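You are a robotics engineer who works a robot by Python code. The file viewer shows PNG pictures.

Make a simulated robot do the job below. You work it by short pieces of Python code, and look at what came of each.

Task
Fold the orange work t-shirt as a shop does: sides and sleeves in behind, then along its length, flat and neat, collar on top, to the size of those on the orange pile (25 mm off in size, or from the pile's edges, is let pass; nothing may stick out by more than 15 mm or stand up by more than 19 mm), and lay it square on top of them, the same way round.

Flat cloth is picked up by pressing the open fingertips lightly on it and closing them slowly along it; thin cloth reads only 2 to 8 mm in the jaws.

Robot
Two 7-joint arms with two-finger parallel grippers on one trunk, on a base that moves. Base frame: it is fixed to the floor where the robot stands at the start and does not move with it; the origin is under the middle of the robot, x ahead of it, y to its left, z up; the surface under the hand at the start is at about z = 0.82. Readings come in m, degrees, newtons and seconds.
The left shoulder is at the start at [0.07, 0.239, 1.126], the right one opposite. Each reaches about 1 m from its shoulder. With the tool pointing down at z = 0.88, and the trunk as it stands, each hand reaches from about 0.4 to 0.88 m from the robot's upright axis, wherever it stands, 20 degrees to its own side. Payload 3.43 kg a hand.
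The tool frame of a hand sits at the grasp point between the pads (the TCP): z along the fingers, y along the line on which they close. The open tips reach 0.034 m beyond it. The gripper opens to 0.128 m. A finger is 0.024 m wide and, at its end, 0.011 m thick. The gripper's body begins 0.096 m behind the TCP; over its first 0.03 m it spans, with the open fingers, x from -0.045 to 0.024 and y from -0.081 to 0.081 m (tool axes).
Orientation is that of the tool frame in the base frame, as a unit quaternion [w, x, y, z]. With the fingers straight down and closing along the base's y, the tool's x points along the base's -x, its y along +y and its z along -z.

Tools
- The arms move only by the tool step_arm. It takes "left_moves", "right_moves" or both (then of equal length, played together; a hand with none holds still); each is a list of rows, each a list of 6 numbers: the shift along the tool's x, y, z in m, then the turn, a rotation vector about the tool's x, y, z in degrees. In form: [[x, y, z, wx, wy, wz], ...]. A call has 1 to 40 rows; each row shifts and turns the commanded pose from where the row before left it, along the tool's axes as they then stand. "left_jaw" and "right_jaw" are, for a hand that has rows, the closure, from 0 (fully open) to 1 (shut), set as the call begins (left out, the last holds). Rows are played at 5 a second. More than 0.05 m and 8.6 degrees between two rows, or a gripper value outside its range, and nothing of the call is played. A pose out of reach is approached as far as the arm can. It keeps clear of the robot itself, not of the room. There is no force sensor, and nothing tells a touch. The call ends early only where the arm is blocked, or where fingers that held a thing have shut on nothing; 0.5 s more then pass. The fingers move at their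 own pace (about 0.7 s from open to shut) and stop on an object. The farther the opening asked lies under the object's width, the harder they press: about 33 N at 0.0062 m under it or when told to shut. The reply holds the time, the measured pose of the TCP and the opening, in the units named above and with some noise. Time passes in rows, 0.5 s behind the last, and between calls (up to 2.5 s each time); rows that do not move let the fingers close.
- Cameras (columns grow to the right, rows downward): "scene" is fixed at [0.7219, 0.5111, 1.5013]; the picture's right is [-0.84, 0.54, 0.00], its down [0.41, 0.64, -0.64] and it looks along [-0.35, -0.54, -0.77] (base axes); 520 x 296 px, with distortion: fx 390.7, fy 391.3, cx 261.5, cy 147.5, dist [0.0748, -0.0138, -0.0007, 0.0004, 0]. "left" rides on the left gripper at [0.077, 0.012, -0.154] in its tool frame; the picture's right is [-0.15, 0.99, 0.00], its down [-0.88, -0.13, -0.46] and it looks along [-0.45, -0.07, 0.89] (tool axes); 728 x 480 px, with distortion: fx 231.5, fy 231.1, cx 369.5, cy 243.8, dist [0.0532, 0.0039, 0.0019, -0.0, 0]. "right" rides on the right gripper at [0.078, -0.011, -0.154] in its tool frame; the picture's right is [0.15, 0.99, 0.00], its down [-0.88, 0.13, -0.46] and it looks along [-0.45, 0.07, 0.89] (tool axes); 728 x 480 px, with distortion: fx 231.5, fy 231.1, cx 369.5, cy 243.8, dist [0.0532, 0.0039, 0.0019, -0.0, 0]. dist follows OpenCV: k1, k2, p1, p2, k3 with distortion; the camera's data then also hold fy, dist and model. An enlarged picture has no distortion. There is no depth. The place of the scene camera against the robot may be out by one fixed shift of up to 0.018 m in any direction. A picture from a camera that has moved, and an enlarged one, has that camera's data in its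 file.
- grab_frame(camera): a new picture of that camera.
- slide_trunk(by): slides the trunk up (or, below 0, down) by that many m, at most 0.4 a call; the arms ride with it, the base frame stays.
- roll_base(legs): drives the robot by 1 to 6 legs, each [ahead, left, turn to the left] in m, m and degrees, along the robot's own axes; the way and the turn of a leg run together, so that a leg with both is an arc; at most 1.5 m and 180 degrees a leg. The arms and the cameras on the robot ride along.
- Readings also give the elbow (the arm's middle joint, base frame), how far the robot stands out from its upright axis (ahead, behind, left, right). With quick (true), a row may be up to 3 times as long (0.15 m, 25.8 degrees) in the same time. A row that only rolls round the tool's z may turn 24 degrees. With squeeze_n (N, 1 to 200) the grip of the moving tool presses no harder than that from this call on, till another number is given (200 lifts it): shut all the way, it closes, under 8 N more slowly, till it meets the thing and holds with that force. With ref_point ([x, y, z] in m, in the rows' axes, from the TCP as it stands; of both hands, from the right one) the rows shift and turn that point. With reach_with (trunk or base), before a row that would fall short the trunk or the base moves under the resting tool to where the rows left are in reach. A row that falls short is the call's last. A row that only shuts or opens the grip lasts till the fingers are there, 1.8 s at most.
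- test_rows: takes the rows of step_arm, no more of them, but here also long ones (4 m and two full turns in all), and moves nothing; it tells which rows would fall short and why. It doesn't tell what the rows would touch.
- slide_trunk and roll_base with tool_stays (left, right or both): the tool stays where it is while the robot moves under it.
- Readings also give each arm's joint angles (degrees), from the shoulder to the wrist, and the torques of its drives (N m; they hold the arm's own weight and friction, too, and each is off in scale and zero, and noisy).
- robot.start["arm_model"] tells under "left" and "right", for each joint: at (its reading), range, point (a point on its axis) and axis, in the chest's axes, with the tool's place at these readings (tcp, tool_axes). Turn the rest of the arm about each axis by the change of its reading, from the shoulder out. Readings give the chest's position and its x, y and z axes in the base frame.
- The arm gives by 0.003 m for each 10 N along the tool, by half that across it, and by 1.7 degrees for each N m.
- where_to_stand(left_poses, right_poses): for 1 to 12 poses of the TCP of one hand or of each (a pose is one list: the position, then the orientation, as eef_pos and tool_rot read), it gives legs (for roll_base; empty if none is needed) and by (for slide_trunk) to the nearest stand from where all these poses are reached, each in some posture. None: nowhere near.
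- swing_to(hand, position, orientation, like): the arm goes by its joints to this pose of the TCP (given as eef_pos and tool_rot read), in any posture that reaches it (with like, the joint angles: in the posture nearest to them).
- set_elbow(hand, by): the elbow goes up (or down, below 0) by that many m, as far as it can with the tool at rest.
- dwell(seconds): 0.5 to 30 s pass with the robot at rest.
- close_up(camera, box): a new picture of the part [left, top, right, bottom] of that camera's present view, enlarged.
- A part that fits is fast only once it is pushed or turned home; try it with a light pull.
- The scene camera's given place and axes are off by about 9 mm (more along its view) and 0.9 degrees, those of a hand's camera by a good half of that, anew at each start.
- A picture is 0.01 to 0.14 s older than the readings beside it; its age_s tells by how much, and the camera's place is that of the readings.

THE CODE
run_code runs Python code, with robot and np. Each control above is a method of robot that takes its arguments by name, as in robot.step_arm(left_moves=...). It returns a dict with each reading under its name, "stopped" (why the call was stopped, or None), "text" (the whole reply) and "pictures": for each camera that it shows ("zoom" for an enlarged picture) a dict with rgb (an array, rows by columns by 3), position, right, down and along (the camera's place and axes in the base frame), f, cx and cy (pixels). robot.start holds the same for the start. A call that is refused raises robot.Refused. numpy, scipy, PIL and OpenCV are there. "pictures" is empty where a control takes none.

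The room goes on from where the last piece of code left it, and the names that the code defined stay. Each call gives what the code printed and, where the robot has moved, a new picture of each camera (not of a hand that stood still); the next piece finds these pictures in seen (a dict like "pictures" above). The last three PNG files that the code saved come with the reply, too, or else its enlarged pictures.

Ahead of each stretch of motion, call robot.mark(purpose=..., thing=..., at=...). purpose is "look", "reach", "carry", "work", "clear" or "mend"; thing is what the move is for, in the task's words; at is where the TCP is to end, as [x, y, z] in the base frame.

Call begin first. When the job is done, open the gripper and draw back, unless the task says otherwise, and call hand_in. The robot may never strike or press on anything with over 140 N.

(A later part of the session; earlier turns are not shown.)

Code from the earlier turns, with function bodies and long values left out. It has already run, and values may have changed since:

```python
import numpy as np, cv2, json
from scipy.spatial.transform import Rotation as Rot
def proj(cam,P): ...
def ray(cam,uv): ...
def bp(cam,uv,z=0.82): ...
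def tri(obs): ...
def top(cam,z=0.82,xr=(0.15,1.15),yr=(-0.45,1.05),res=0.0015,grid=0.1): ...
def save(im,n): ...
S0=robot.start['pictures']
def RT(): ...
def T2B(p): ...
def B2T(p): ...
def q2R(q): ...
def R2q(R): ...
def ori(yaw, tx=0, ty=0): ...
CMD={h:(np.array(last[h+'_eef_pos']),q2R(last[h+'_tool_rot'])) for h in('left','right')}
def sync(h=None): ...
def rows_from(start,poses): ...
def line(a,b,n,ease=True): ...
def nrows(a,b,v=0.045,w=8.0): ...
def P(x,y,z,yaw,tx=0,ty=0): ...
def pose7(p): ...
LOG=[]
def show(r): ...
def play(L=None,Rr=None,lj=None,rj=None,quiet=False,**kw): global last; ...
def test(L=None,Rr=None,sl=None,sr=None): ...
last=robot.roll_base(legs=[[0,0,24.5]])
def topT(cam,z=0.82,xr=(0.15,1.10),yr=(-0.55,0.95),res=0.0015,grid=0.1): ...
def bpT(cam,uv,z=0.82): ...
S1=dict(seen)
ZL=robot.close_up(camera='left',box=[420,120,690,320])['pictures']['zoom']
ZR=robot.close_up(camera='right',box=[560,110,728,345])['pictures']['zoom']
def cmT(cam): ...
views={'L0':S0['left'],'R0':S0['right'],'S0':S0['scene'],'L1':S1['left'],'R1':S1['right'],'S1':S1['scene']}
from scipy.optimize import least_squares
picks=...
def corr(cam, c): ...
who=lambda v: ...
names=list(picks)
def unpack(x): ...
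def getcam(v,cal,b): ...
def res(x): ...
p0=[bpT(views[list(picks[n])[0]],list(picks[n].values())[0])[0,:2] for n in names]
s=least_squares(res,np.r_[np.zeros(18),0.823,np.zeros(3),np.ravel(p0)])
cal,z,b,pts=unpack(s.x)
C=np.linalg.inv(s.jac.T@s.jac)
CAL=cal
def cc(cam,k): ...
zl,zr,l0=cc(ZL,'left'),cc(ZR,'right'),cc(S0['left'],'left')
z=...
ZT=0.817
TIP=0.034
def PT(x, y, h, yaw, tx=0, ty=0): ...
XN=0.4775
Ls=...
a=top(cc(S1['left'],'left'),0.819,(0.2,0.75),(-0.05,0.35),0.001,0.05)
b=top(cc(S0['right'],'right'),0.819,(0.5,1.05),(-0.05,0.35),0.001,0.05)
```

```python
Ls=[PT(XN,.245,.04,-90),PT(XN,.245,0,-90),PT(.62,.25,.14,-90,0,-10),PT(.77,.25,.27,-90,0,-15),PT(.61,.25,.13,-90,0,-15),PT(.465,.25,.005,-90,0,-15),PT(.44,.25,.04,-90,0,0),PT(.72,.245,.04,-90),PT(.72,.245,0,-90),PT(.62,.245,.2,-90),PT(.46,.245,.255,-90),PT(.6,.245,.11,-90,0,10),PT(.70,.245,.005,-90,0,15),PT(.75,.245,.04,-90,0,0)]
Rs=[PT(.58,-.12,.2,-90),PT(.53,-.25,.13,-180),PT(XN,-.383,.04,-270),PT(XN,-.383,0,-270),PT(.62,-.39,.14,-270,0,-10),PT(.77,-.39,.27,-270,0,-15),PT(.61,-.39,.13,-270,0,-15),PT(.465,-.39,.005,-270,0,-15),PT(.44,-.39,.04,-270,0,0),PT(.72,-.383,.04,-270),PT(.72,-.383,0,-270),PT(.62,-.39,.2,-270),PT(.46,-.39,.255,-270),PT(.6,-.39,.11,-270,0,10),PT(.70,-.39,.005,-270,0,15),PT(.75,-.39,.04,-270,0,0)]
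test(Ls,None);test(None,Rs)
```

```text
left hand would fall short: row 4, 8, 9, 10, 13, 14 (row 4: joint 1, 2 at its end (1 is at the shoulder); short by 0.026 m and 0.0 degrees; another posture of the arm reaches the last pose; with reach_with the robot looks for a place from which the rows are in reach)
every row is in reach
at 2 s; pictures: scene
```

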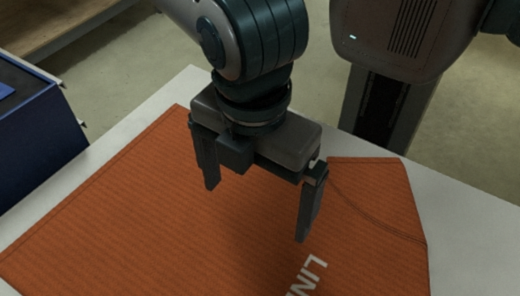

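```python
AM=robot.start['arm_model']
def fk(h,q,full=False):
    m=AM[h];Rm=np.eye(3);t=np.zeros(3);pts=[]
    for a,p,q0,qq in zip(m['axis'],m['point'],m['at'],q):
        a=np.array(a)/np.linalg.norm(a);p=np.array(p);pts.append(Rm@p+t)
        Rj=Rot.from_rotvec(a*np.radians(qq-q0)).as_matrix()
        t=Rm@(p-Rj@p)+t;Rm=Rm@Rj
    P_=Rm@np.array(m['tcp'])+t;A=Rm@np.array(m['tool_axes']).T
    return (P_,A,pts) if full else (P_,A)
def chest(r=None):
    r=r or last; return np.array(r['chest position']),np.array(r['chest axes']).T
def fkB(h,q,ch=None):
    c,A=ch or chest();p,Rm,pts=fk(h,q,True);return c+A@p,Rot.from_matrix(A@Rm),[c+A@x for x in pts]
def ik(h,pose,q0,ch=None,w=0.002):
    lo,hi=np.array(AM[h]['range']).T;q0=np.array(q0,float)
    def f(q):
        p,Rr,_=fkB(h,q,ch);return np.r_[(p-pose[0])*100,(Rr.inv()*pose[1]).as_rotvec()*30,(q-q0)*w]
    s=least_squares(f,np.clip(q0,lo+1.1,hi-1.1),bounds=(lo+1,hi-1));return s.x,np.linalg.norm(s.fun[:6])/100
for h in('left','right'): print(fkB(h,last[h+'_joint angles'])[0],last[h+'_eef_pos'])
hov=PT(XN,.245,.09,-90)
for seed in([110,40,-100,110,120,-80,0],[110,40,-100,110,-60,80,-170],[110,40,-100,110,-60,80,150]):
    q=seed
    for p in [hov]+Ls:
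        q,e=ik('left',p,q);print(np.round(q),round(e,4),np.round(B2T(fkB('left',q)[2][3]),2))
    print()
q1,_=ik('left',hov,[110,40,-100,110,120,-80,0]);q0=np.array(last['left_joint angles'])
for s in np.linspace(0,1,9):
    p,Rr,pts=fkB('left',q0+(q1-q0)*s);print(np.round(B2T(p),2),np.round(B2T(Rr.apply([0,0,1])),2),np.round(B2T(pts[3]),2))
```

```text
[0.25169326 0.54088927 1.06504723] [0.2549, 0.5443, 1.0624]
[0.56598325 0.2731371  1.09149042] [0.5686, 0.2769, 1.0894]
[ 109.   51. -106.  126.  100.  -83.  -17.] 0.0 [0.35 0.56 1.21]
[ 104.   51. -108.  127.   93.  -79.  -16.] 0.0 [0.36 0.55 1.19]
[ 100.   50. -110.  127.   88.  -76.  -15.] 0.0 [0.36 0.55 1.17]
[ 110.   45. -103.  107.   95.  -82.  -30.] 0.0 [0.37 0.52 1.23]
[114.  30. -99.  69.  99. -88. -52.] 0.0 [0.42 0.43 1.28]
[ 109.   48. -102.  114.   89.  -80.  -24.] 0.0 [0.36 0.54 1.22]
[  97.   55. -107.  141.   68.  -79.   -2.] 0.0 [0.34 0.58 1.15]
[ 101.   54. -103.  134.   92.  -82.  -12.] 0.0 [0.34 0.57 1.17]
[  95.   32. -100.   74.   96.  -84.  -49.] 0.0 [0.45 0.44 1.16]
[  92.   32. -101.   74.   95.  -81.  -49.] 0.0 [0.45 0.44 1.14]
[110.  40. -96.  94. 106. -96. -37.] 0.0 [0.4  0.49 1.24]
[121.  50. -92. 120. 118. -98. -19.] 0.0 [0.33 0.55 1.28]
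[ 103.   39. -101.   92.  108.  -94.  -38.] 0.0 [0.41 0.49 1.2 ]
[  92.   25. -103.   58.  106.  -94.  -58.] 0.0 [0.47 0.39 1.13]
[  96.   28. -102.   65.   98.  -84.  -54.] 0.0 [0.46 0.42 1.16]

[  77.   42.  -63.  135.  -86.  114. -171.] 0.0761 [0.4  0.51 1.07]
[ 129.   32. -146.  137.  -98.   48. -171.] 0.0623 [0.37 0.45 1.34]
[ 124.   33. -146.  135. -102.   48. -171.] 0.0518 [0.39 0.46 1.31]
[ 137.   29. -146.  126. -100.   46. -171.] 0.1063 [0.35 0.43 1.39]
[ 140.   24. -146.  110. -102.   42. -171.] 0.1753 [0.35 0.4  1.41]
[ 137.   30. -146.  127. -104.   47. -171.] 0.0795 [0.35 0.44 1.38]
[ 125.   41. -146.  141. -115.   52. -169.] 0.0 [0.36 0.51 1.3 ]
[ 130.   34. -146.  141.  -98.   49. -171.] 0.0493 [0.36 0.47 1.34]
[ 121.   24. -146.  109. -104.   41. -171.] 0.1564 [0.43 0.4  1.31]
[ 117.   24. -146.  107. -107.   40. -171.] 0.148 [0.44 0.4  1.28]
[ 142.   26. -146.  126.  -91.   46. -171.] 0.1668 [0.33 0.41 1.42]
[  98.   43.  -60.  128.  -64.  114. -171.] 0.0663 [0.39 0.51 1.19]
[  82.   37.  -67.  115.  -84.  114. -171.] 0.1586 [0.43 0.47 1.09]
[ 117.   23. -146.  110.  -98.   42. -171.] 0.2062 [0.44 0.39 1.29]
[ 119.   23. -146.  106. -105.   40. -171.] 0.168 [0.43 0.39 1.3 ]

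[ 111.   51. -107.  126.  -80.   82.  163.] 0.0 [0.35 0.55 1.22]
[ 106.   51. -110.  127.  -87.   78.  164.] 0.0 [0.36 0.55 1.19]
[ 102.   50. -112.  127.  -92.   75.  165.] 0.0 [0.36 0.55 1.17]
[ 111.   45. -105.  107.  -84.   81.  150.] 0.0 [0.37 0.52 1.24]
[ 115.   30. -101.   69.  -80.   88.  128.] 0.0 [0.42 0.43 1.28]
[ 110.   48. -104.  114.  -91.   80.  156.] 0.0 [0.36 0.54 1.22]
[  69.   56.  -74.  141. -113.   96.  171.] 0.0 [0.32 0.58 1.04]
[ 75.  53. -71. 134. -92. 101. 168.] 0.0 [0.34 0.57 1.06]
[ 82.  32. -75.  74. -99.  98. 131.] 0.0 [0.45 0.44 1.08]
[  79.   32.  -76.   74. -101.   95.  131.] 0.0 [0.44 0.44 1.06]
[ 94.  39. -71.  94. -85. 112. 146.] 0.0 [0.42 0.49 1.16]
[102.  48. -67. 120. -66. 112. 168.] 0.0 [0.37 0.54 1.2 ]
[ 89.  39. -78.  92. -82. 107. 145.] 0.0 [0.42 0.49 1.13]
[ 84.  25. -84.  58. -89. 103. 123.] 0.0 [0.47 0.4  1.09]
[ 86.  28. -82.  65. -95.  94. 126.] 0.0 [0.46 0.42 1.11]

[0.45 0.39 1.07] [ 0. -0. -1.] [0.18 0.59 1.36]
[0.42 0.45 1.05] [ 0.05 -0.08 -1.  ] [0.11 0.63 1.31]
[0.4  0.47 1.01] [ 0.08 -0.19 -0.98] [0.07 0.65 1.25]
[0.4  0.46 0.97] [ 0.08 -0.31 -0.95] [0.08 0.67 1.17]
[0.42 0.41 0.94] [ 0.05 -0.4  -0.91] [0.11 0.67 1.12]
[0.44 0.35 0.92] [-0.01 -0.43 -0.9 ] [0.17 0.66 1.09]
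[0.45 0.29 0.92] [-0.06 -0.37 -0.93] [0.25 0.63 1.09]
[0.46 0.25 0.93] [-0.06 -0.22 -0.97] [0.31 0.6  1.14]
[0.48 0.24 0.94] [-0.  0. -1.] [0.35 0.56 1.21]
at 2 s; pictures: none, as the robot has not moved
```

```python
def J(w): return float(np.clip(1-w/0.128,0,1))
def mark(p,thing,pose): robot.mark(purpose=p,thing=thing,at=[float(v) for v in pose[0]])
hov=PT(XN,.245,.08,-90)
mark('reach','orange work t-shirt, near shoulder',hov)
last=robot.swing_to(hand='left',position=[float(v) for v in hov[0]],orientation=R2q(hov[1]),like=[109,51,-106,126,100,-83,-17]);LOG.append(last)
CMD['left']=hov;show(last)
S2L=robot.grab_frame(camera='left')['pictures']['left']
n=16
gl=PT(XN,.245,.03,-90);gr=PT(XN,-.383,.03,-270)
p0,Rs0=CMD['right'];Rp=[]
for i in range(1,n+1):
    s=min(1,i/(n-1));u=0.5*s+0.5*(3*s*s-2*s**3)
    v=i/n;v=0.5*v+0.5*(3*v*v-2*v**3)
    pos=p0+(gr[0]-p0)*np.array([u,u,v**1.3])
    Rp.append((pos,Rs0*Rot.from_rotvec([0,0,np.radians(270*u)])))
Rp[-1]=gr
Lp=line(hov,gl,n)
rr=rows_from(CMD['right'],Rp)
for r_ in rr[:-1]: r_[3]=r_[4]=0.0
print(np.round(rr,3))
mark('reach','orange work t-shirt, hem on the near fold line',gr)
last=robot.step_arm(left_moves=rows_from(CMD['left'],Lp),right_moves=rr,left_jaw=J(0.056),right_jaw=J(0.056));LOG.append(last)
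CMD['left']=gl;CMD['right']=gr;show(last)
```

```text
left T [0.4775 0.2448 0.9313] err [ 0.     -0.0002  0.0003] ang 0.3 w 0.1279 q [106.3, 51.9, -102.8, 127.5, 97.8, -83.9, -15.8] tau [16.69, -5.29, 8.72, -2.62, 0.29, -0.03, 0.21] elb [0.089, 0.652, 1.2]
right T [0.6326 0.0174 1.0892] err [ 0.0004 -0.001  -0.0002] ang 0.26 w 0.1279 q [110.8, 9.8, -91.4, 76.1, -70.7, 96.8, -112.7] tau [27.93, 2.3, 6.74, -3.22, 0.1, 0.0, 0.41] elb [0.544, -0.061, 1.277]
t 8.8 stopped None chest [0.0039, 0.0032, 1.1255] base [-0.0021, -0.0005, 24.4]
[[ 6.000e-03 -1.600e-02  3.000e-03  0.000e+00  0.000e+00  1.072e+01]
 [ 4.000e-03 -2.200e-02  6.000e-03  0.000e+00  0.000e+00  1.384e+01]
 [-2.000e-03 -2.600e-02  8.000e-03  0.000e+00  0.000e+00  1.648e+01]
 [-1.000e-02 -2.800e-02  1.000e-02  0.000e+00  0.000e+00  1.864e+01]
 [-2.000e-02 -2.500e-02  1.200e-02  0.000e+00  0.000e+00  2.032e+01]
 [-2.900e-02 -1.800e-02  1.400e-02  0.000e+00  0.000e+00  2.152e+01]
 [-3.500e-02 -6.000e-03  1.600e-02  0.000e+00  0.000e+00  2.224e+01]
 [-3.500e-02  8.000e-03  1.700e-02  0.000e+00  0.000e+00  2.248e+01]
 [-2.900e-02  2.000e-02  1.800e-02  0.000e+00  0.000e+00  2.224e+01]
 [-1.800e-02  2.900e-02  1.800e-02  0.000e+00  0.000e+00  2.152e+01]
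 [-6.000e-03  3.200e-02  1.800e-02  0.000e+00  0.000e+00  2.032e+01]
 [ 5.000e-03  2.900e-02  1.700e-02  0.000e+00  0.000e+00  1.864e+01]
 [ 1.200e-02  2.300e-02  1.600e-02  0.000e+00  0.000e+00  1.648e+01]
 [ 1.500e-02  1.600e-02  1.500e-02  0.000e+00  0.000e+00  1.384e+01]
 [ 1.400e-02  9.000e-03  1.300e-02  0.000e+00  0.000e+00  1.072e+01]
 [-0.000e+00 -0.000e+00  1.000e-02  4.800e-02 -2.240e-01  7.400e-02]]
Traceback (most recent call last):
  File "code15", line 23, in <module>
    last=robot.step_arm(left_moves=rows_from(CMD['left'],Lp),right_moves=rr,left_jaw=J(0.056),right_jaw=J(0.056));LOG.append(last)
Refused: row 1 steps farther than a row can; nothing moved
at 9 s; pictures: scene, left
```

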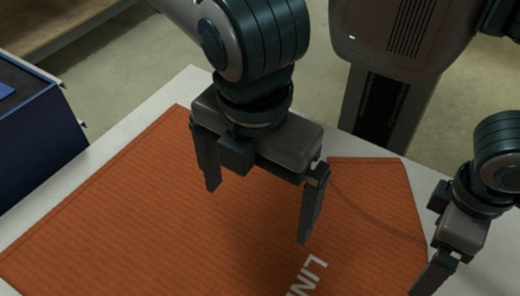

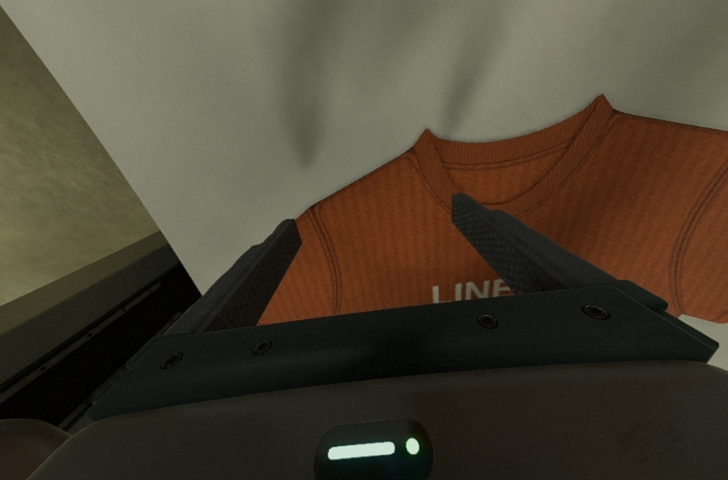

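```python
mark('reach','orange work t-shirt, hem on the near fold line',gr)
play(Lp,Rp,lj=J(0.056),rj=J(0.056),quick=True)
```

```text
left T [0.4776 0.2447 0.8804] err [ 0.0001 -0.0003 -0.0006] ang 0.25 w 0.0558 q [100.9, 51.9, -105.2, 127.6, 91.2, -80.4, -15.2] tau [17.1, -2.23, 8.79, -2.13, 0.3, -0.12, 0.23] elb [0.093, 0.654, 1.172]
right T [ 0.4767 -0.384   0.881 ] err [-0.0008 -0.001   0.    ] ang 0.25 w 0.0558 q [115.6, 68.0, -122.8, 123.4, -87.0, 77.3, 142.4] tau [15.71, -6.98, 6.8, -1.02, -0.06, 0.06, 0.34] elb [0.483, -0.469, 1.19]
t 13.3 stopped None chest [0.0038, 0.0012, 1.1253] base [-0.0021, -0.0005, 24.4]
at 13 s; pictures: scene, right, left
```

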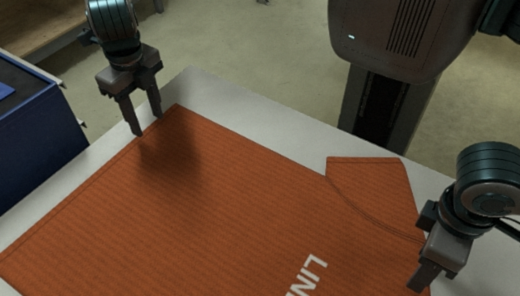

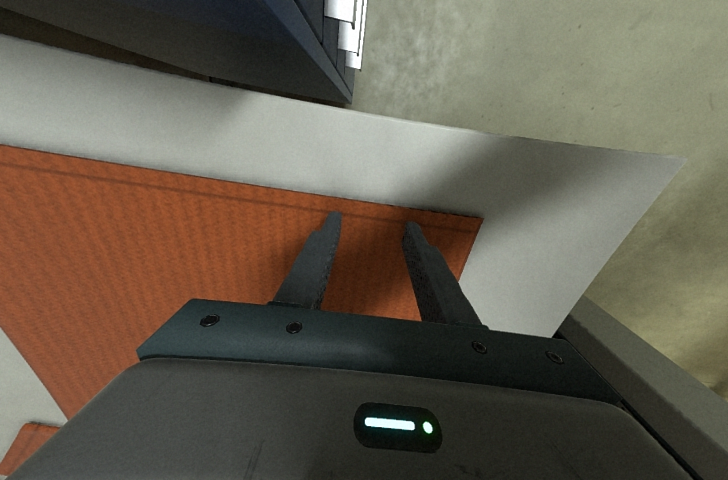

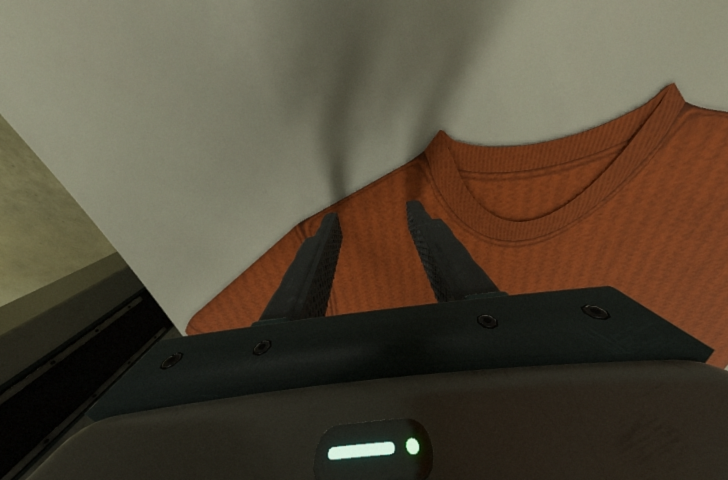

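```python
S3=dict(seen)
views.update({'L1b':S2L,'L1c':S3['left'],'R1c':S3['right']})
new={'colN':{'L1b':(427,128),'L1c':(442,130)},'colF':{'L1b':(603,94),'L1c':(674,83)},'hemN':{'R1c':(483,218)},'slvNhi':{'L1c':(187,333)},'tabNR':{'R1c':(688,158),'S0':(190.5,63.3)},'pitN':{'R1c':(68,422)},'Lcorner':{'L1b':(433,306)}}
tiles=[]
for n,d in new.items():
    for v,uv in d.items():
        im=views[v]['rgb'];M=np.array([[8,0,80-8*uv[0]],[0,8,80-8*uv[1]]],float)
        t=cv2.warpAffine(im,M,(160,160),flags=cv2.INTER_CUBIC);t=np.clip(t*1.3,0,255).astype(np.uint8)
        cv2.drawMarker(t,(80,80),(0,255,0),0,10,1);cv2.putText(t,n+' '+v,(2,12),0,0.45,(255,255,0),1);tiles.append(t)
while len(tiles)%5: tiles.append(np.zeros_like(tiles[0]))
save(np.vstack([np.hstack(tiles[i:i+5]) for i in range(0,len(tiles),5)]),'z1.png')
save(robot.close_up(camera='right',box=[300,170,500,300])['pictures']['zoom']['rgb'],'z2.png')
```

```text
at 13 s; pictures: z1.png, z2.png
```

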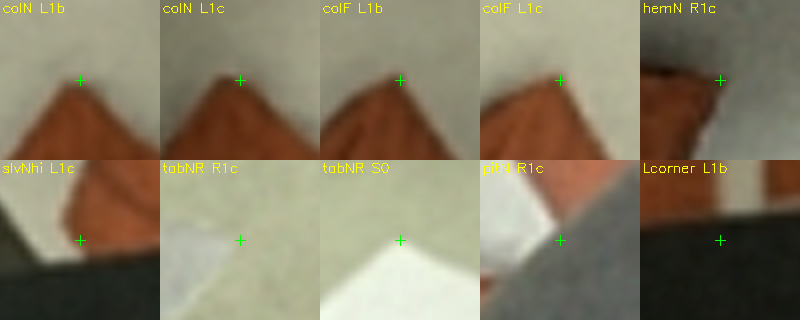

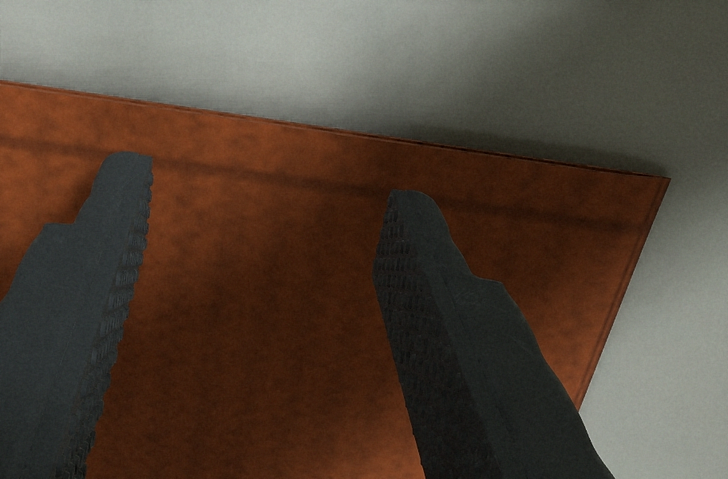

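```python
picks['colN'].update({'L1b':(426.3,127.5),'L1c':(440.8,129.2)});picks['colF'].update({'L1b':(602.8,93),'L1c':(673.6,81.6)});picks['hemN']['R1c']=(483.3,217.3)
picks['tabNR']={'R1c':(687.3,157.5),'S0':(190.5,63.3)};picks['pitN']['R1c']=(68,421.5)
names=list(picks)
def res(x):
    cal,z,b,pts=unpack(x);o=[]
    for n,p in zip(names,pts):
        for v,uv in picks[n].items():
            o+=list((proj(getcam(v,cal,b),np.r_[p,z-(0.003 if n=='tabNR' else 0)])-uv)/0.6)
    for k,s in(('left',1),('right',1),('scene',2.5)):
        o+=list(cal[k][:3]/(0.003*s))+list(cal[k][3:]/np.radians(0.33*min(s,1.7)))
    o+=list(b/[0.002,0.002,0.003])+[(z-0.823)/0.01]
    return np.array(o)
p0=[bpT(views[list(picks[n])[0]],list(picks[n].values())[0])[0,:2] for n in names]
s=least_squares(res,np.r_[np.zeros(18),0.823,np.zeros(3),np.ravel(p0)])
cal,z,b,pts=unpack(s.x);C=np.linalg.inv(s.jac.T@s.jac);CAL=cal
print('z',z,np.sqrt(C[18,18]),'b',b,'cost',s.cost)
for k in cal: print(k,np.round(cal[k][:3],4),np.round(np.degrees(cal[k][3:]),2))
for n,p in zip(names,pts): print(n,np.round(p,4))
def tipT(h,r=None):
    r=r or last;Rr=q2R(r[h+'_tool_rot']);return np.array(r[h+'_eef_pos']),Rr
for h in('left','right'):
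    p,Rr=tipT(h);w=last[h+'_width']
    c=cc(S3[h],h)
    print(h,np.round(proj(c,B2T(p+Rr.apply([[0.008,-w/2,0.034],[0.008,w/2,0.034],[0.012,-w/2,0.034],[0.012,w/2,0.034]]))),1).tolist())
a=top(cc(S3['left'],'left'),z,(0.35,0.75),(0.15,0.35),0.0005,0.025);b_=top(cc(S3['right'],'right'),z,(0.35,0.75),(-0.48,-0.28),0.0005,0.025)
save(np.hstack([a,b_]),'z1.png')
```

```text
z 0.8683387338235234 0.0020549908523693236 b [-0.00124404 -0.07639758  0.09333763] cost 48951.91382552344
left [0.0067 0.051  0.0135] [ 8.15 -1.99 -9.07]
right [0.1409 0.1375 0.0649] [ 22.35  -4.   -19.19]
scene [-0.1374  0.0471  0.1318] [ 7.41  5.83 -0.06]
hemN [ 0.3514 -0.4193]
hemF [ 0.8896 -0.2421]
colN [0.4862 0.2656]
colF [0.6079 0.2906]
pitN [ 0.4533 -0.0813]
pitF [0.7639 0.0708]
slvNlo [ 0.3349 -0.0874]
slvNhi [0.2446 0.0103]
slvFlo [0.8157 0.1233]
slvFhi [0.7947 0.1128]
Lcorner [0.5127 0.0757]
tabNR [ 0.2432 -0.4944]
left [[346.7, 186.9], [413.7, 186.3], [346.5, 182.0], [414.0, 181.3]]
right [[246.8, 75.5], [304.9, 102.7], [248.4, 70.7], [306.7, 97.9]]
at 13 s; pictures: z1.png
```

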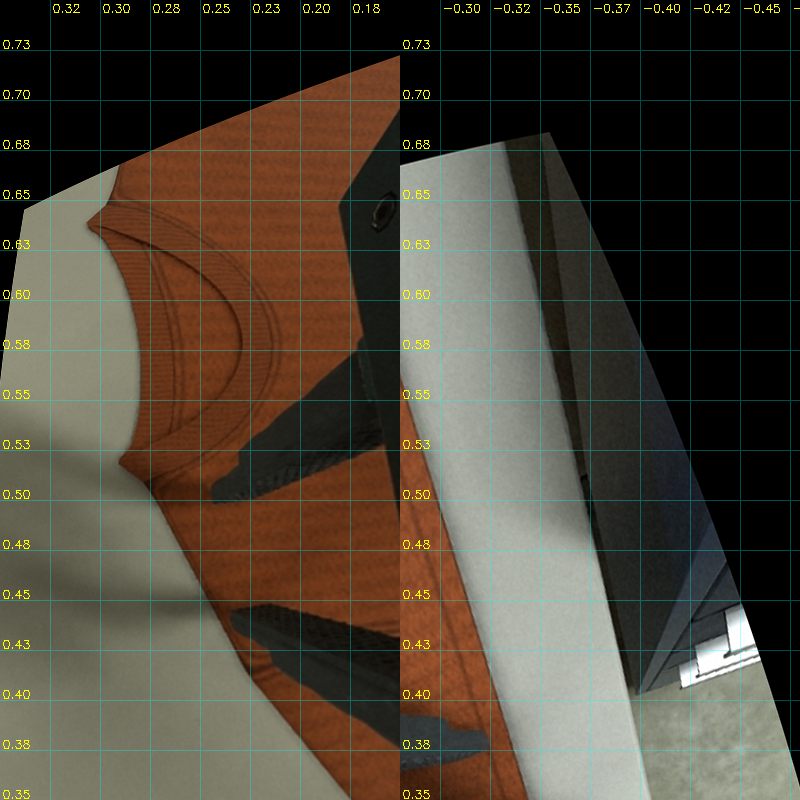

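```python
del picks['pitN']['R1c']
s=least_squares(res,np.r_[np.zeros(18),0.823,np.zeros(3),np.ravel(p0)])
cal,z,b,pts=unpack(s.x);C=np.linalg.inv(s.jac.T@s.jac);CAL=cal
print('z',z,np.sqrt(C[18,18]),'b',b,'cost',s.cost)
for k in cal: print(k,np.round(cal[k][:3],4),np.round(np.degrees(cal[k][3:]),2))
for n,p in zip(names,pts): print(n,np.round(p,4))
for h in('left','right'):
    p,Rr=tipT(h);w=last[h+'_width']
    c=cc(S3[h],h)
    print(h,np.round(proj(c,B2T(p+Rr.apply([[0.008,-w/2,0.034],[0.008,w/2,0.034],[0.012,-w/2,0.034],[0.012,w/2,0.034]]))),1).tolist())
a=top(cc(S3['left'],'left'),z,(0.35,0.75),(0.15,0.35),0.0005,0.025);b_=top(cc(S3['right'],'right'),z,(0.35,0.75),(-0.48,-0.28),0.0005,0.025)
save(np.hstack([a,b_]),'z1.png')
```

```text
z 0.8225956012422957 0.0021156965889404843 b [-0.00062188 -0.00121513  0.00150277] cost 14.016315905130668
left [-0.0036  0.0039  0.0073] [-0.24  0.31  0.4 ]
right [-0.0031 -0.0004 -0.0056] [ 0.07 -0.    0.07]
scene [ 0.005  -0.006   0.0052] [0.09 0.09 0.03]
hemN [ 0.37   -0.4021]
hemF [ 0.8669 -0.4034]
colN [0.5395 0.301 ]
colF [0.6937 0.3018]
pitN [0.3678 0.0135]
pitF [0.8673 0.0121]
slvNlo [ 0.3201 -0.0084]
slvNhi [0.2367 0.1273]
slvFlo [ 0.9144 -0.0063]
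slvFhi [0.9994 0.1275]
Lcorner [0.5426 0.0699]
tabNR [ 0.2285 -0.4736]
left [[337.9, 214.0], [404.9, 204.1], [336.8, 209.5], [404.5, 199.4]]
right [[342.7, 216.0], [405.2, 224.6], [343.1, 211.7], [406.1, 220.4]]
at 13 s; pictures: z1.png
```

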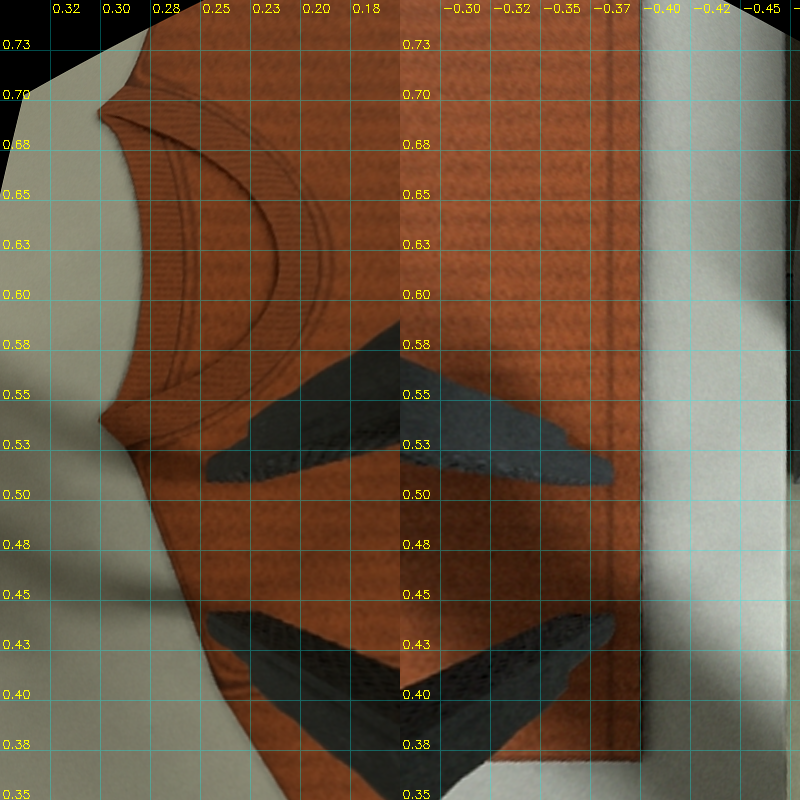

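```python
ZT=0.820
gl=PT(XN,.243,.003,-90);gr=PT(XN,-.384,.003,-270)
mark('reach','orange work t-shirt, near fold line',gl)
play(line(CMD['left'],gl,3),line(CMD['right'],gr,3))
for h_ in(0.0,-0.002):
    play([PT(XN,.243,h_,-90)],[PT(XN,-.384,h_,-270)])
```

```text
left T [0.4777 0.2433 0.8573] err [0.0002 0.0003 0.0003] ang 0.25 w 0.0558 q [98.3, 51.5, -106.1, 127.4, 88.1, -79.0, -14.5] tau [15.93, -2.7, 8.36, -1.36, 0.15, 0.16, 0.23] elb [0.098, 0.654, 1.159]
right T [ 0.4768 -0.3852  0.8573] err [-0.0007 -0.0012  0.0003] ang 0.25 w 0.0558 q [112.6, 67.9, -123.4, 123.1, -89.6, 75.0, 142.7] tau [14.52, -6.22, 5.91, -1.23, -0.12, 0.03, 0.35] elb [0.486, -0.467, 1.181]
t 14.4 stopped None chest [0.0036, 0.0011, 1.1254] base [-0.0021, -0.0005, 24.4]
left T [0.4776 0.2434 0.8565] err [0.0001 0.0004 0.0025] ang 0.3 w 0.0558 q [98.2, 51.5, -106.2, 127.5, 87.8, -78.9, -14.4] tau [14.52, -1.5, 6.87, -1.0, 0.45, 0.14, 0.16] elb [0.098, 0.654, 1.158]
right T [ 0.4766 -0.3852  0.8567] err [-0.0009 -0.0012  0.0027] ang 0.32 w 0.0558 q [112.5, 67.9, -123.4, 123.1, -89.9, 74.9, 142.7] tau [12.38, -6.73, 4.77, -1.01, 0.06, 0.13, 0.43] elb [0.486, -0.467, 1.181]
t 15.1 stopped None chest [0.003, 0.0011, 1.1255] base [-0.0021, -0.0005, 24.4]
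left T [0.4775 0.2435 0.8563] err [-0.      0.0005  0.0043] ang 0.51 w 0.0558 q [98.1, 51.5, -106.1, 127.5, 87.7, -78.8, -14.5] tau [12.62, -2.27, 5.54, -1.23, 0.56, 0.15, 0.11] elb [0.098, 0.654, 1.158]
right T [ 0.4767 -0.3851  0.8565] err [-0.0008 -0.0011  0.0045] ang 0.3 w 0.0558 q [112.4, 67.8, -123.3, 123.1, -89.9, 74.8, 142.8] tau [10.55, -6.48, 3.48, -0.77, 0.14, -0.1, 0.45] elb [0.486, -0.466, 1.18]
t 15.6 stopped None chest [0.0025, 0.0009, 1.1256] base [-0.0021, -0.0005, 24.4]
at 16 s; pictures: scene, right, left
```

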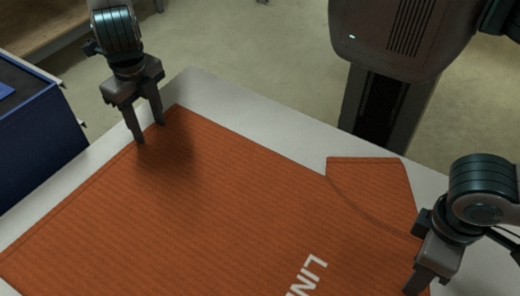

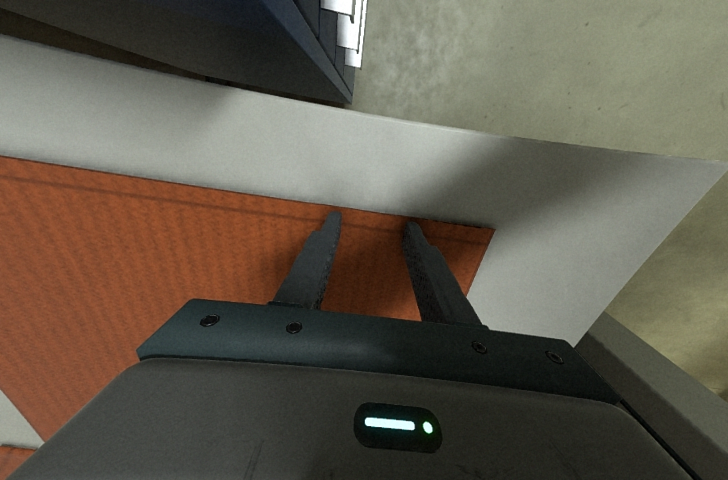

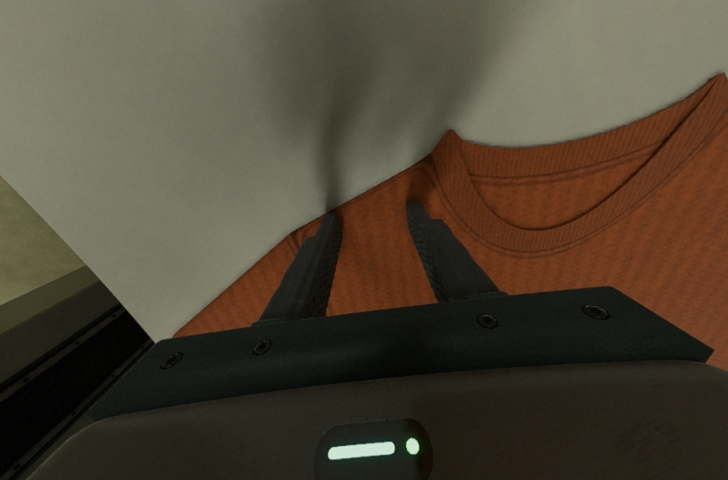

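```python
gl=PT(XN,.243,0,-90);gr=PT(XN,-.384,0,-270)
mark('work','orange work t-shirt, pinch the near fold line',gl)
for w in(0.047,0.038,0.029):
    r=play([gl],[gr],lj=J(w),rj=J(w),quiet=True);print(r['left_width'],r['right_width'],r['left_eef_pos'][2],r['right_eef_pos'][2])
def zoom(cam,box,n,gain=1.0):
    z=robot.close_up(camera=cam,box=box)['pictures']['zoom'];save(np.clip(z['rgb']*gain,0,255).astype(np.uint8),n);return z
zoom('right',[300,170,450,270],'z1.png',1.4);zoom('left',[300,150,450,250],'z2.png',1.4)
```

```text
0.046 0.046 0.8565 0.8566
0.0363 0.0363 0.8565 0.8566
0.0265 0.0265 0.8565 0.8566
at 17 s; pictures: scene, right, left, z1.png, z2.png
```

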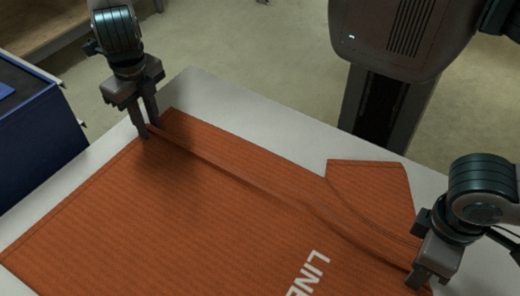

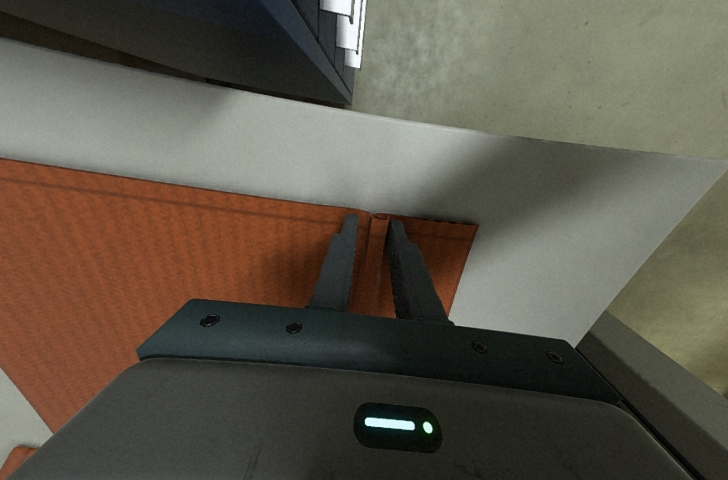

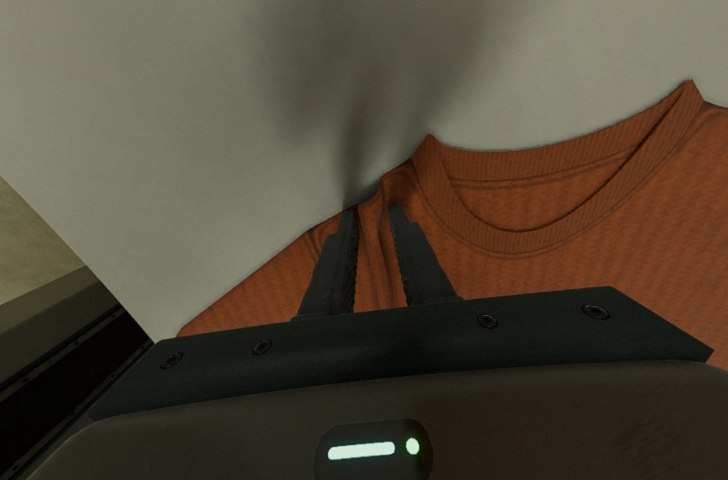

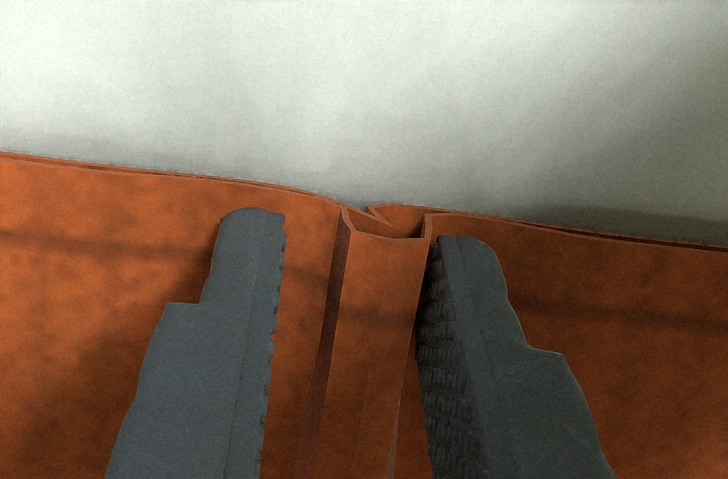

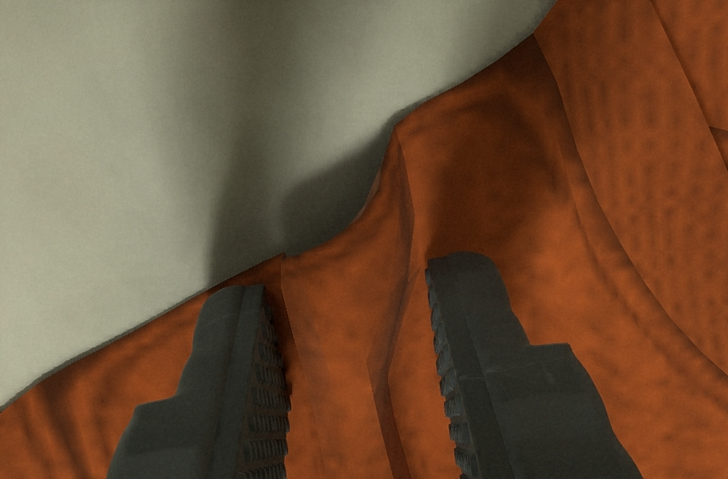

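```python
r=play([gl],[gr],lj=J(0.02),rj=J(0.02),quiet=True);print(r['left_width'],r['right_width'])
zoom('right',[335,185,415,245],'z1.png',1.4)
r=play([gl,gl],[gr,gr],lj=1,rj=1)
zoom('right',[335,185,415,245],'z2.png',1.4);zoom('left',[320,160,430,240],'z3.png',1.4)
```

```text
0.0199 0.0199
left T [0.4774 0.2428 0.8566] err [-0.0001 -0.0002  0.0026] ang 0.26 w 0.0043 q [98.1, 51.3, -106.1, 127.6, 87.7, -79.1, -14.4] tau [14.03, -2.05, 6.45, -1.35, 0.43, -0.08, 0.18] elb [0.099, 0.654, 1.158]
right T [ 0.4765 -0.3851  0.8567] err [-0.001  -0.0011  0.0027] ang 0.41 w 0.0043 q [112.3, 68.0, -123.1, 123.0, -89.7, 74.8, 142.7] tau [12.81, -6.26, 4.57, -0.91, -0.04, 0.01, 0.4] elb [0.486, -0.468, 1.18]
t 23.8 stopped None chest [0.0028, 0.0009, 1.1253] base [-0.0021, -0.0005, 24.4]
at 24 s; pictures: scene, right, left, z1.png, z2.png, z3.png
```

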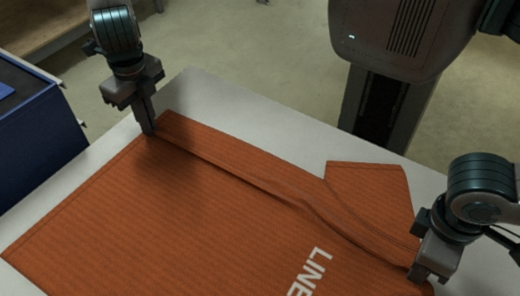

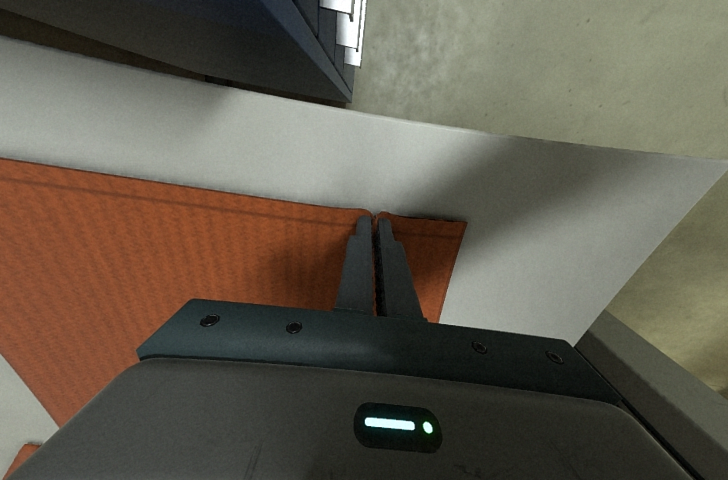

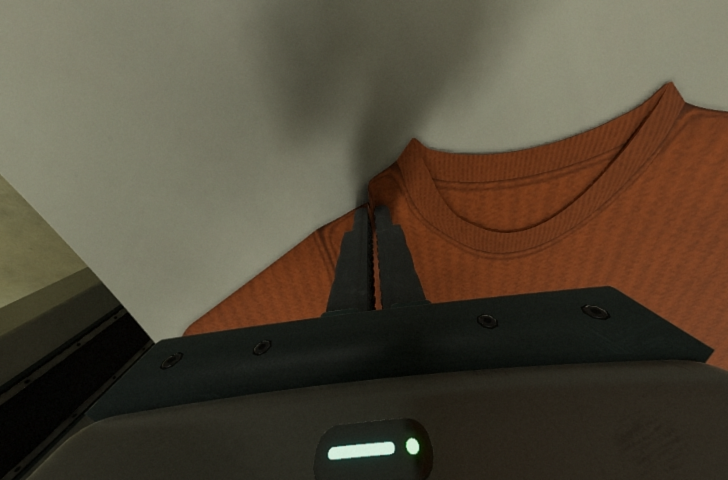

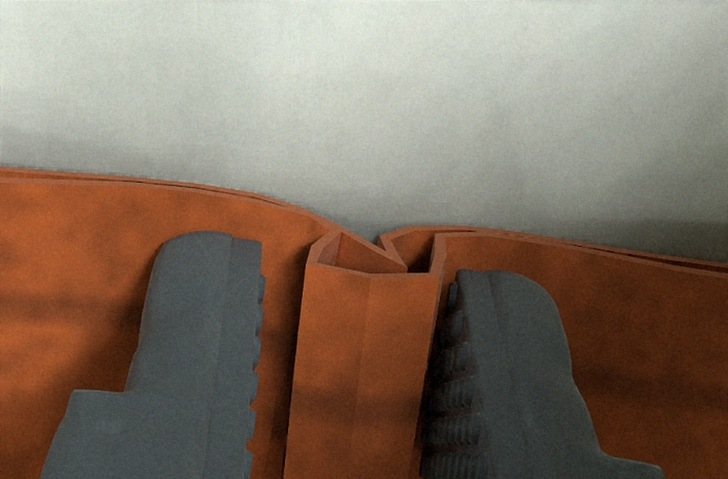

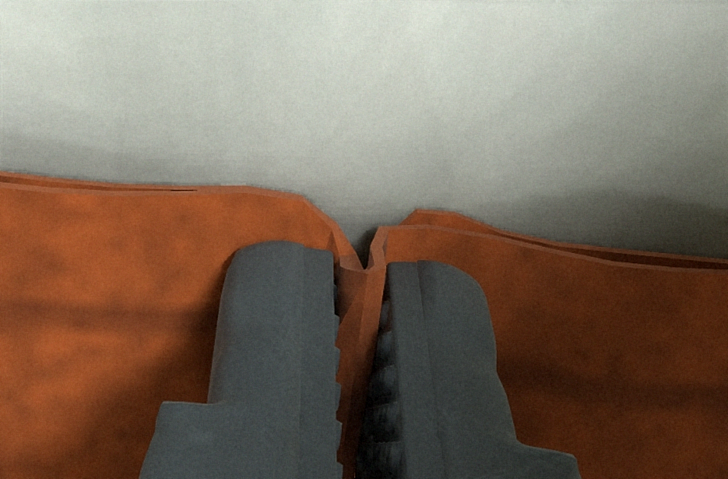

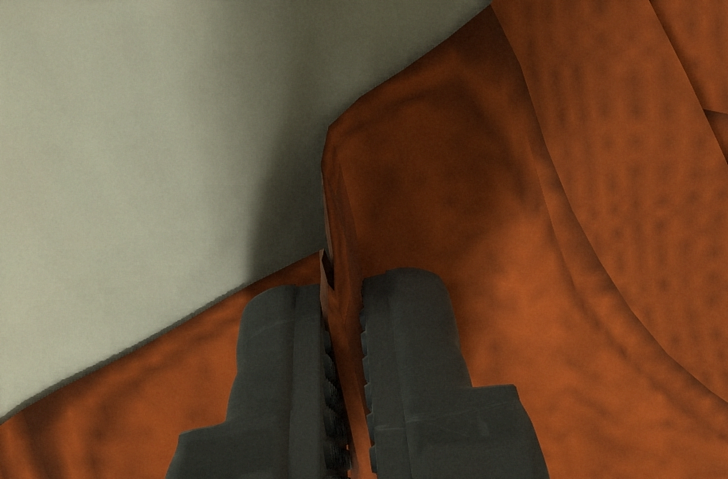

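```python
def pair(path,yl,yr,yawl=-90,yawr=-270):
    return [PT(x,yl+s,h,yawl,0,t) for x,h,t,s in path],[PT(x,yr-s,h,yawr,0,t) for x,h,t,s in path]
def seg(a,b,n,ease=True):
    a=np.array(a,float);b=np.array(b,float);o=[]
    for i in range(1,n+1):
        s=i/n
        if ease: s=0.5*s+0.5*(3*s*s-2*s**3)
        o.append(tuple(a+(b-a)*s))
    return o
path=[(XN+.002,.012,0,0.001)]+seg((XN+.002,.012,0,0.001),(0.61,0.13,-7,0.004),7)
Lp,Rp=pair(path,.243,-.384)
mark('work','orange work t-shirt, fold the near side and sleeve behind',Lp[-1])
play(Lp,Rp)
zoom('right',[260,140,500,320],'z1.png',1.3)
```

```text
left T [0.606  0.2468 0.9836] err [ 0.0001 -0.0002 -0.0001] ang 0.28 w 0.0039 q [107.9, 45.7, -100.4, 107.2, 96.5, -85.1, -29.6] tau [20.28, -4.44, 9.96, -3.09, -0.17, -0.21, 0.07] elb [0.128, 0.633, 1.22]
right T [ 0.6051 -0.3893  0.9834] err [-0.0007 -0.0013 -0.0003] ang 0.17 w 0.0043 q [119.8, 57.9, -117.1, 103.2, -80.0, 80.0, 131.7] tau [20.72, -8.36, 7.52, -2.7, -0.35, -0.02, 0.44] elb [0.513, -0.412, 1.239]
t 26.1 stopped None chest [0.0044, 0.0014, 1.126] base [-0.0021, -0.0005, 24.4]
at 26 s; pictures: scene, right, left, z1.png
```

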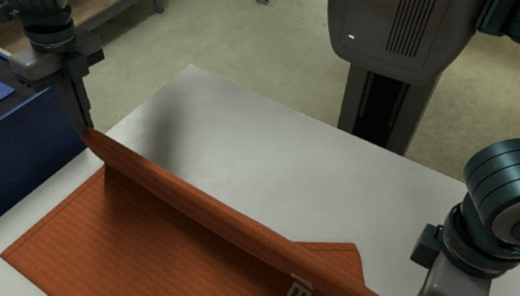

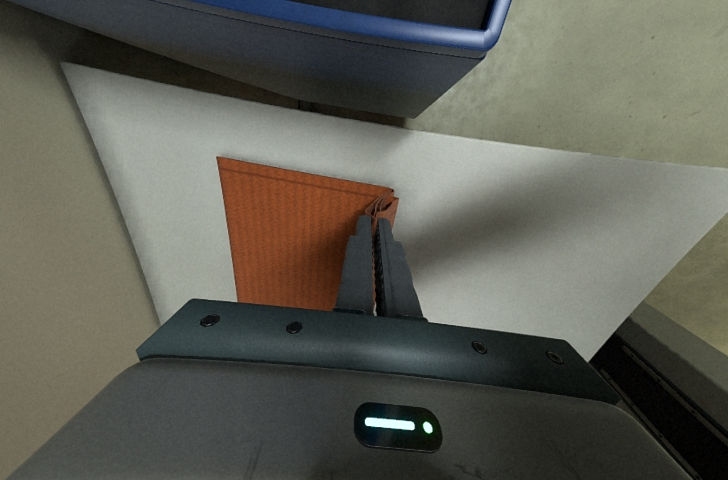

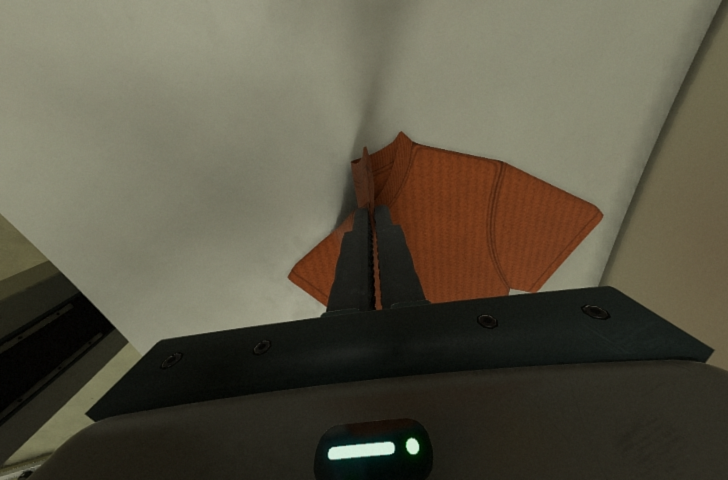

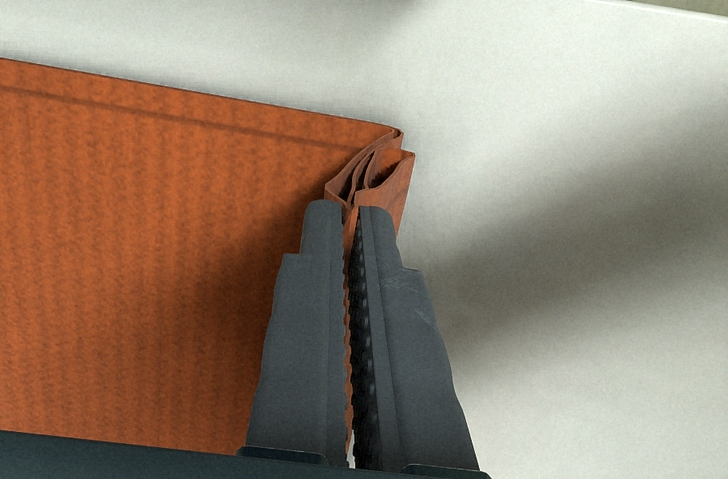

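```python
path=seg((0.61,0.13,-7,0.004),(0.75,0.262,-12,0.006),7)
Lp,Rp=pair(path,.243,-.384)
play(Lp,Rp)
zoom('right',[260,140,500,320],'z1.png',1.3);zoom('left',[260,120,500,320],'z2.png',1.3)
```

```text
left T [0.743  0.2479 1.1153] err [ 0.0001 -0.0011  0.    ] ang 0.4 w 0.0039 q [113.1, 31.9, -96.2, 72.4, 99.0, -92.6, -50.3] tau [24.32, -2.92, 8.77, -2.64, -0.45, 0.04, 0.26] elb [0.202, 0.574, 1.272]
right T [ 0.7422 -0.3918  1.1147] err [-0.0007 -0.0018 -0.0006] ang 0.4 w 0.0043 q [120.8, 41.1, -111.9, 67.5, -73.3, 87.0, 113.3] tau [26.66, -6.61, 6.28, -4.22, -0.54, -0.19, 0.38] elb [0.544, -0.3, 1.291]
t 28.8 stopped None chest [0.0052, 0.0016, 1.1255] base [-0.0021, -0.0005, 24.4]
at 29 s; pictures: scene, right, left, z1.png, z2.png
```

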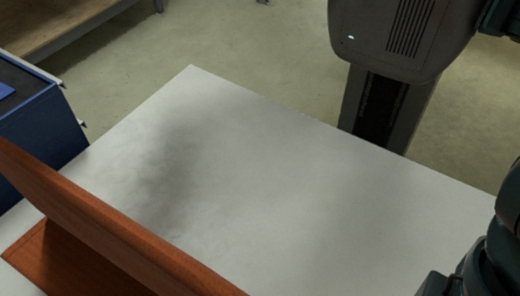

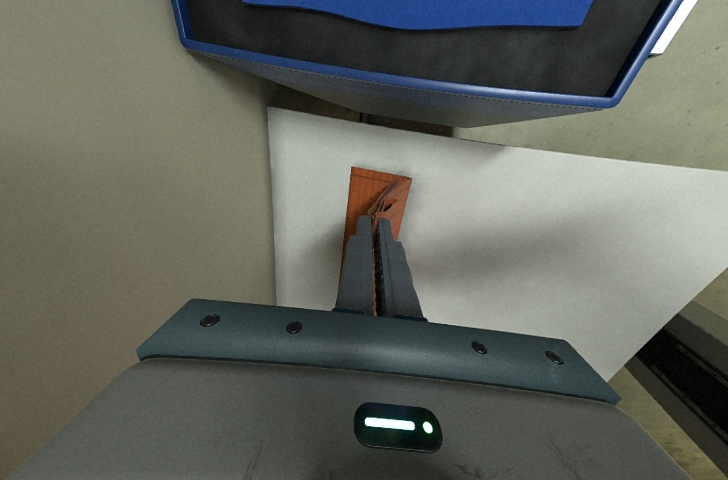

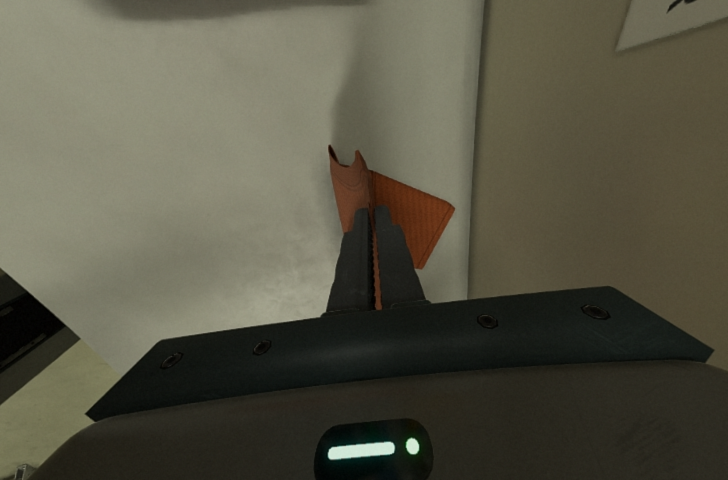

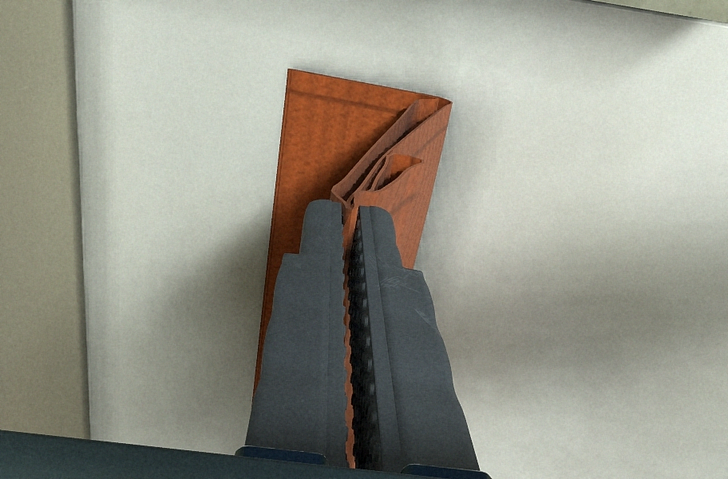

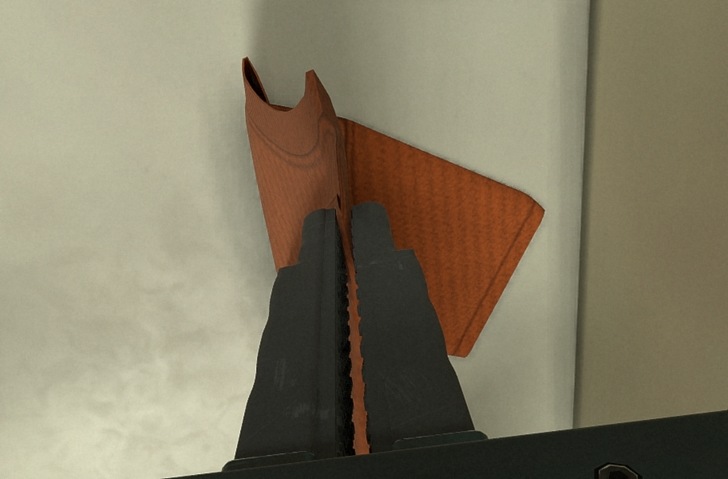

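```python
path=seg((0.75,0.262,-12,0.006),(0.70,0.235,-12,0.006),3,False)+seg((0.70,0.235,-12,0.006),(0.585,0.125,-12,0.006),7,False)
Lp,Rp=pair(path,.243,-.384)
mark('work','orange work t-shirt, fold the near side and sleeve behind',PT(.455,.249,.005,-90,0,-12))
play(Lp,Rp)
zoom('right',[260,140,500,320],'z1.png',1.3);zoom('left',[260,120,500,320],'z2.png',1.3)
```

```text
left T [0.5785 0.2489 0.978 ] err [ 0.0005 -0.0001 -0.0003] ang 0.27 w 0.0039 q [108.3, 49.2, -100.4, 116.7, 91.1, -83.2, -23.4] tau [18.27, -3.27, 9.79, -2.97, -0.07, -0.28, 0.12] elb [0.104, 0.643, 1.216]
right T [ 0.5778 -0.3909  0.9777] err [-0.0001 -0.0009 -0.0006] ang 0.11 w 0.0043 q [121.3, 63.3, -117.2, 112.4, -85.8, 77.5, 136.6] tau [18.13, -8.29, 7.31, -3.3, -0.32, 0.18, 0.35] elb [0.493, -0.445, 1.227]
t 32.3 stopped None chest [0.0042, 0.0012, 1.1258] base [-0.0021, -0.0005, 24.4]
at 33 s; pictures: scene, right, left, z1.png, z2.png
```

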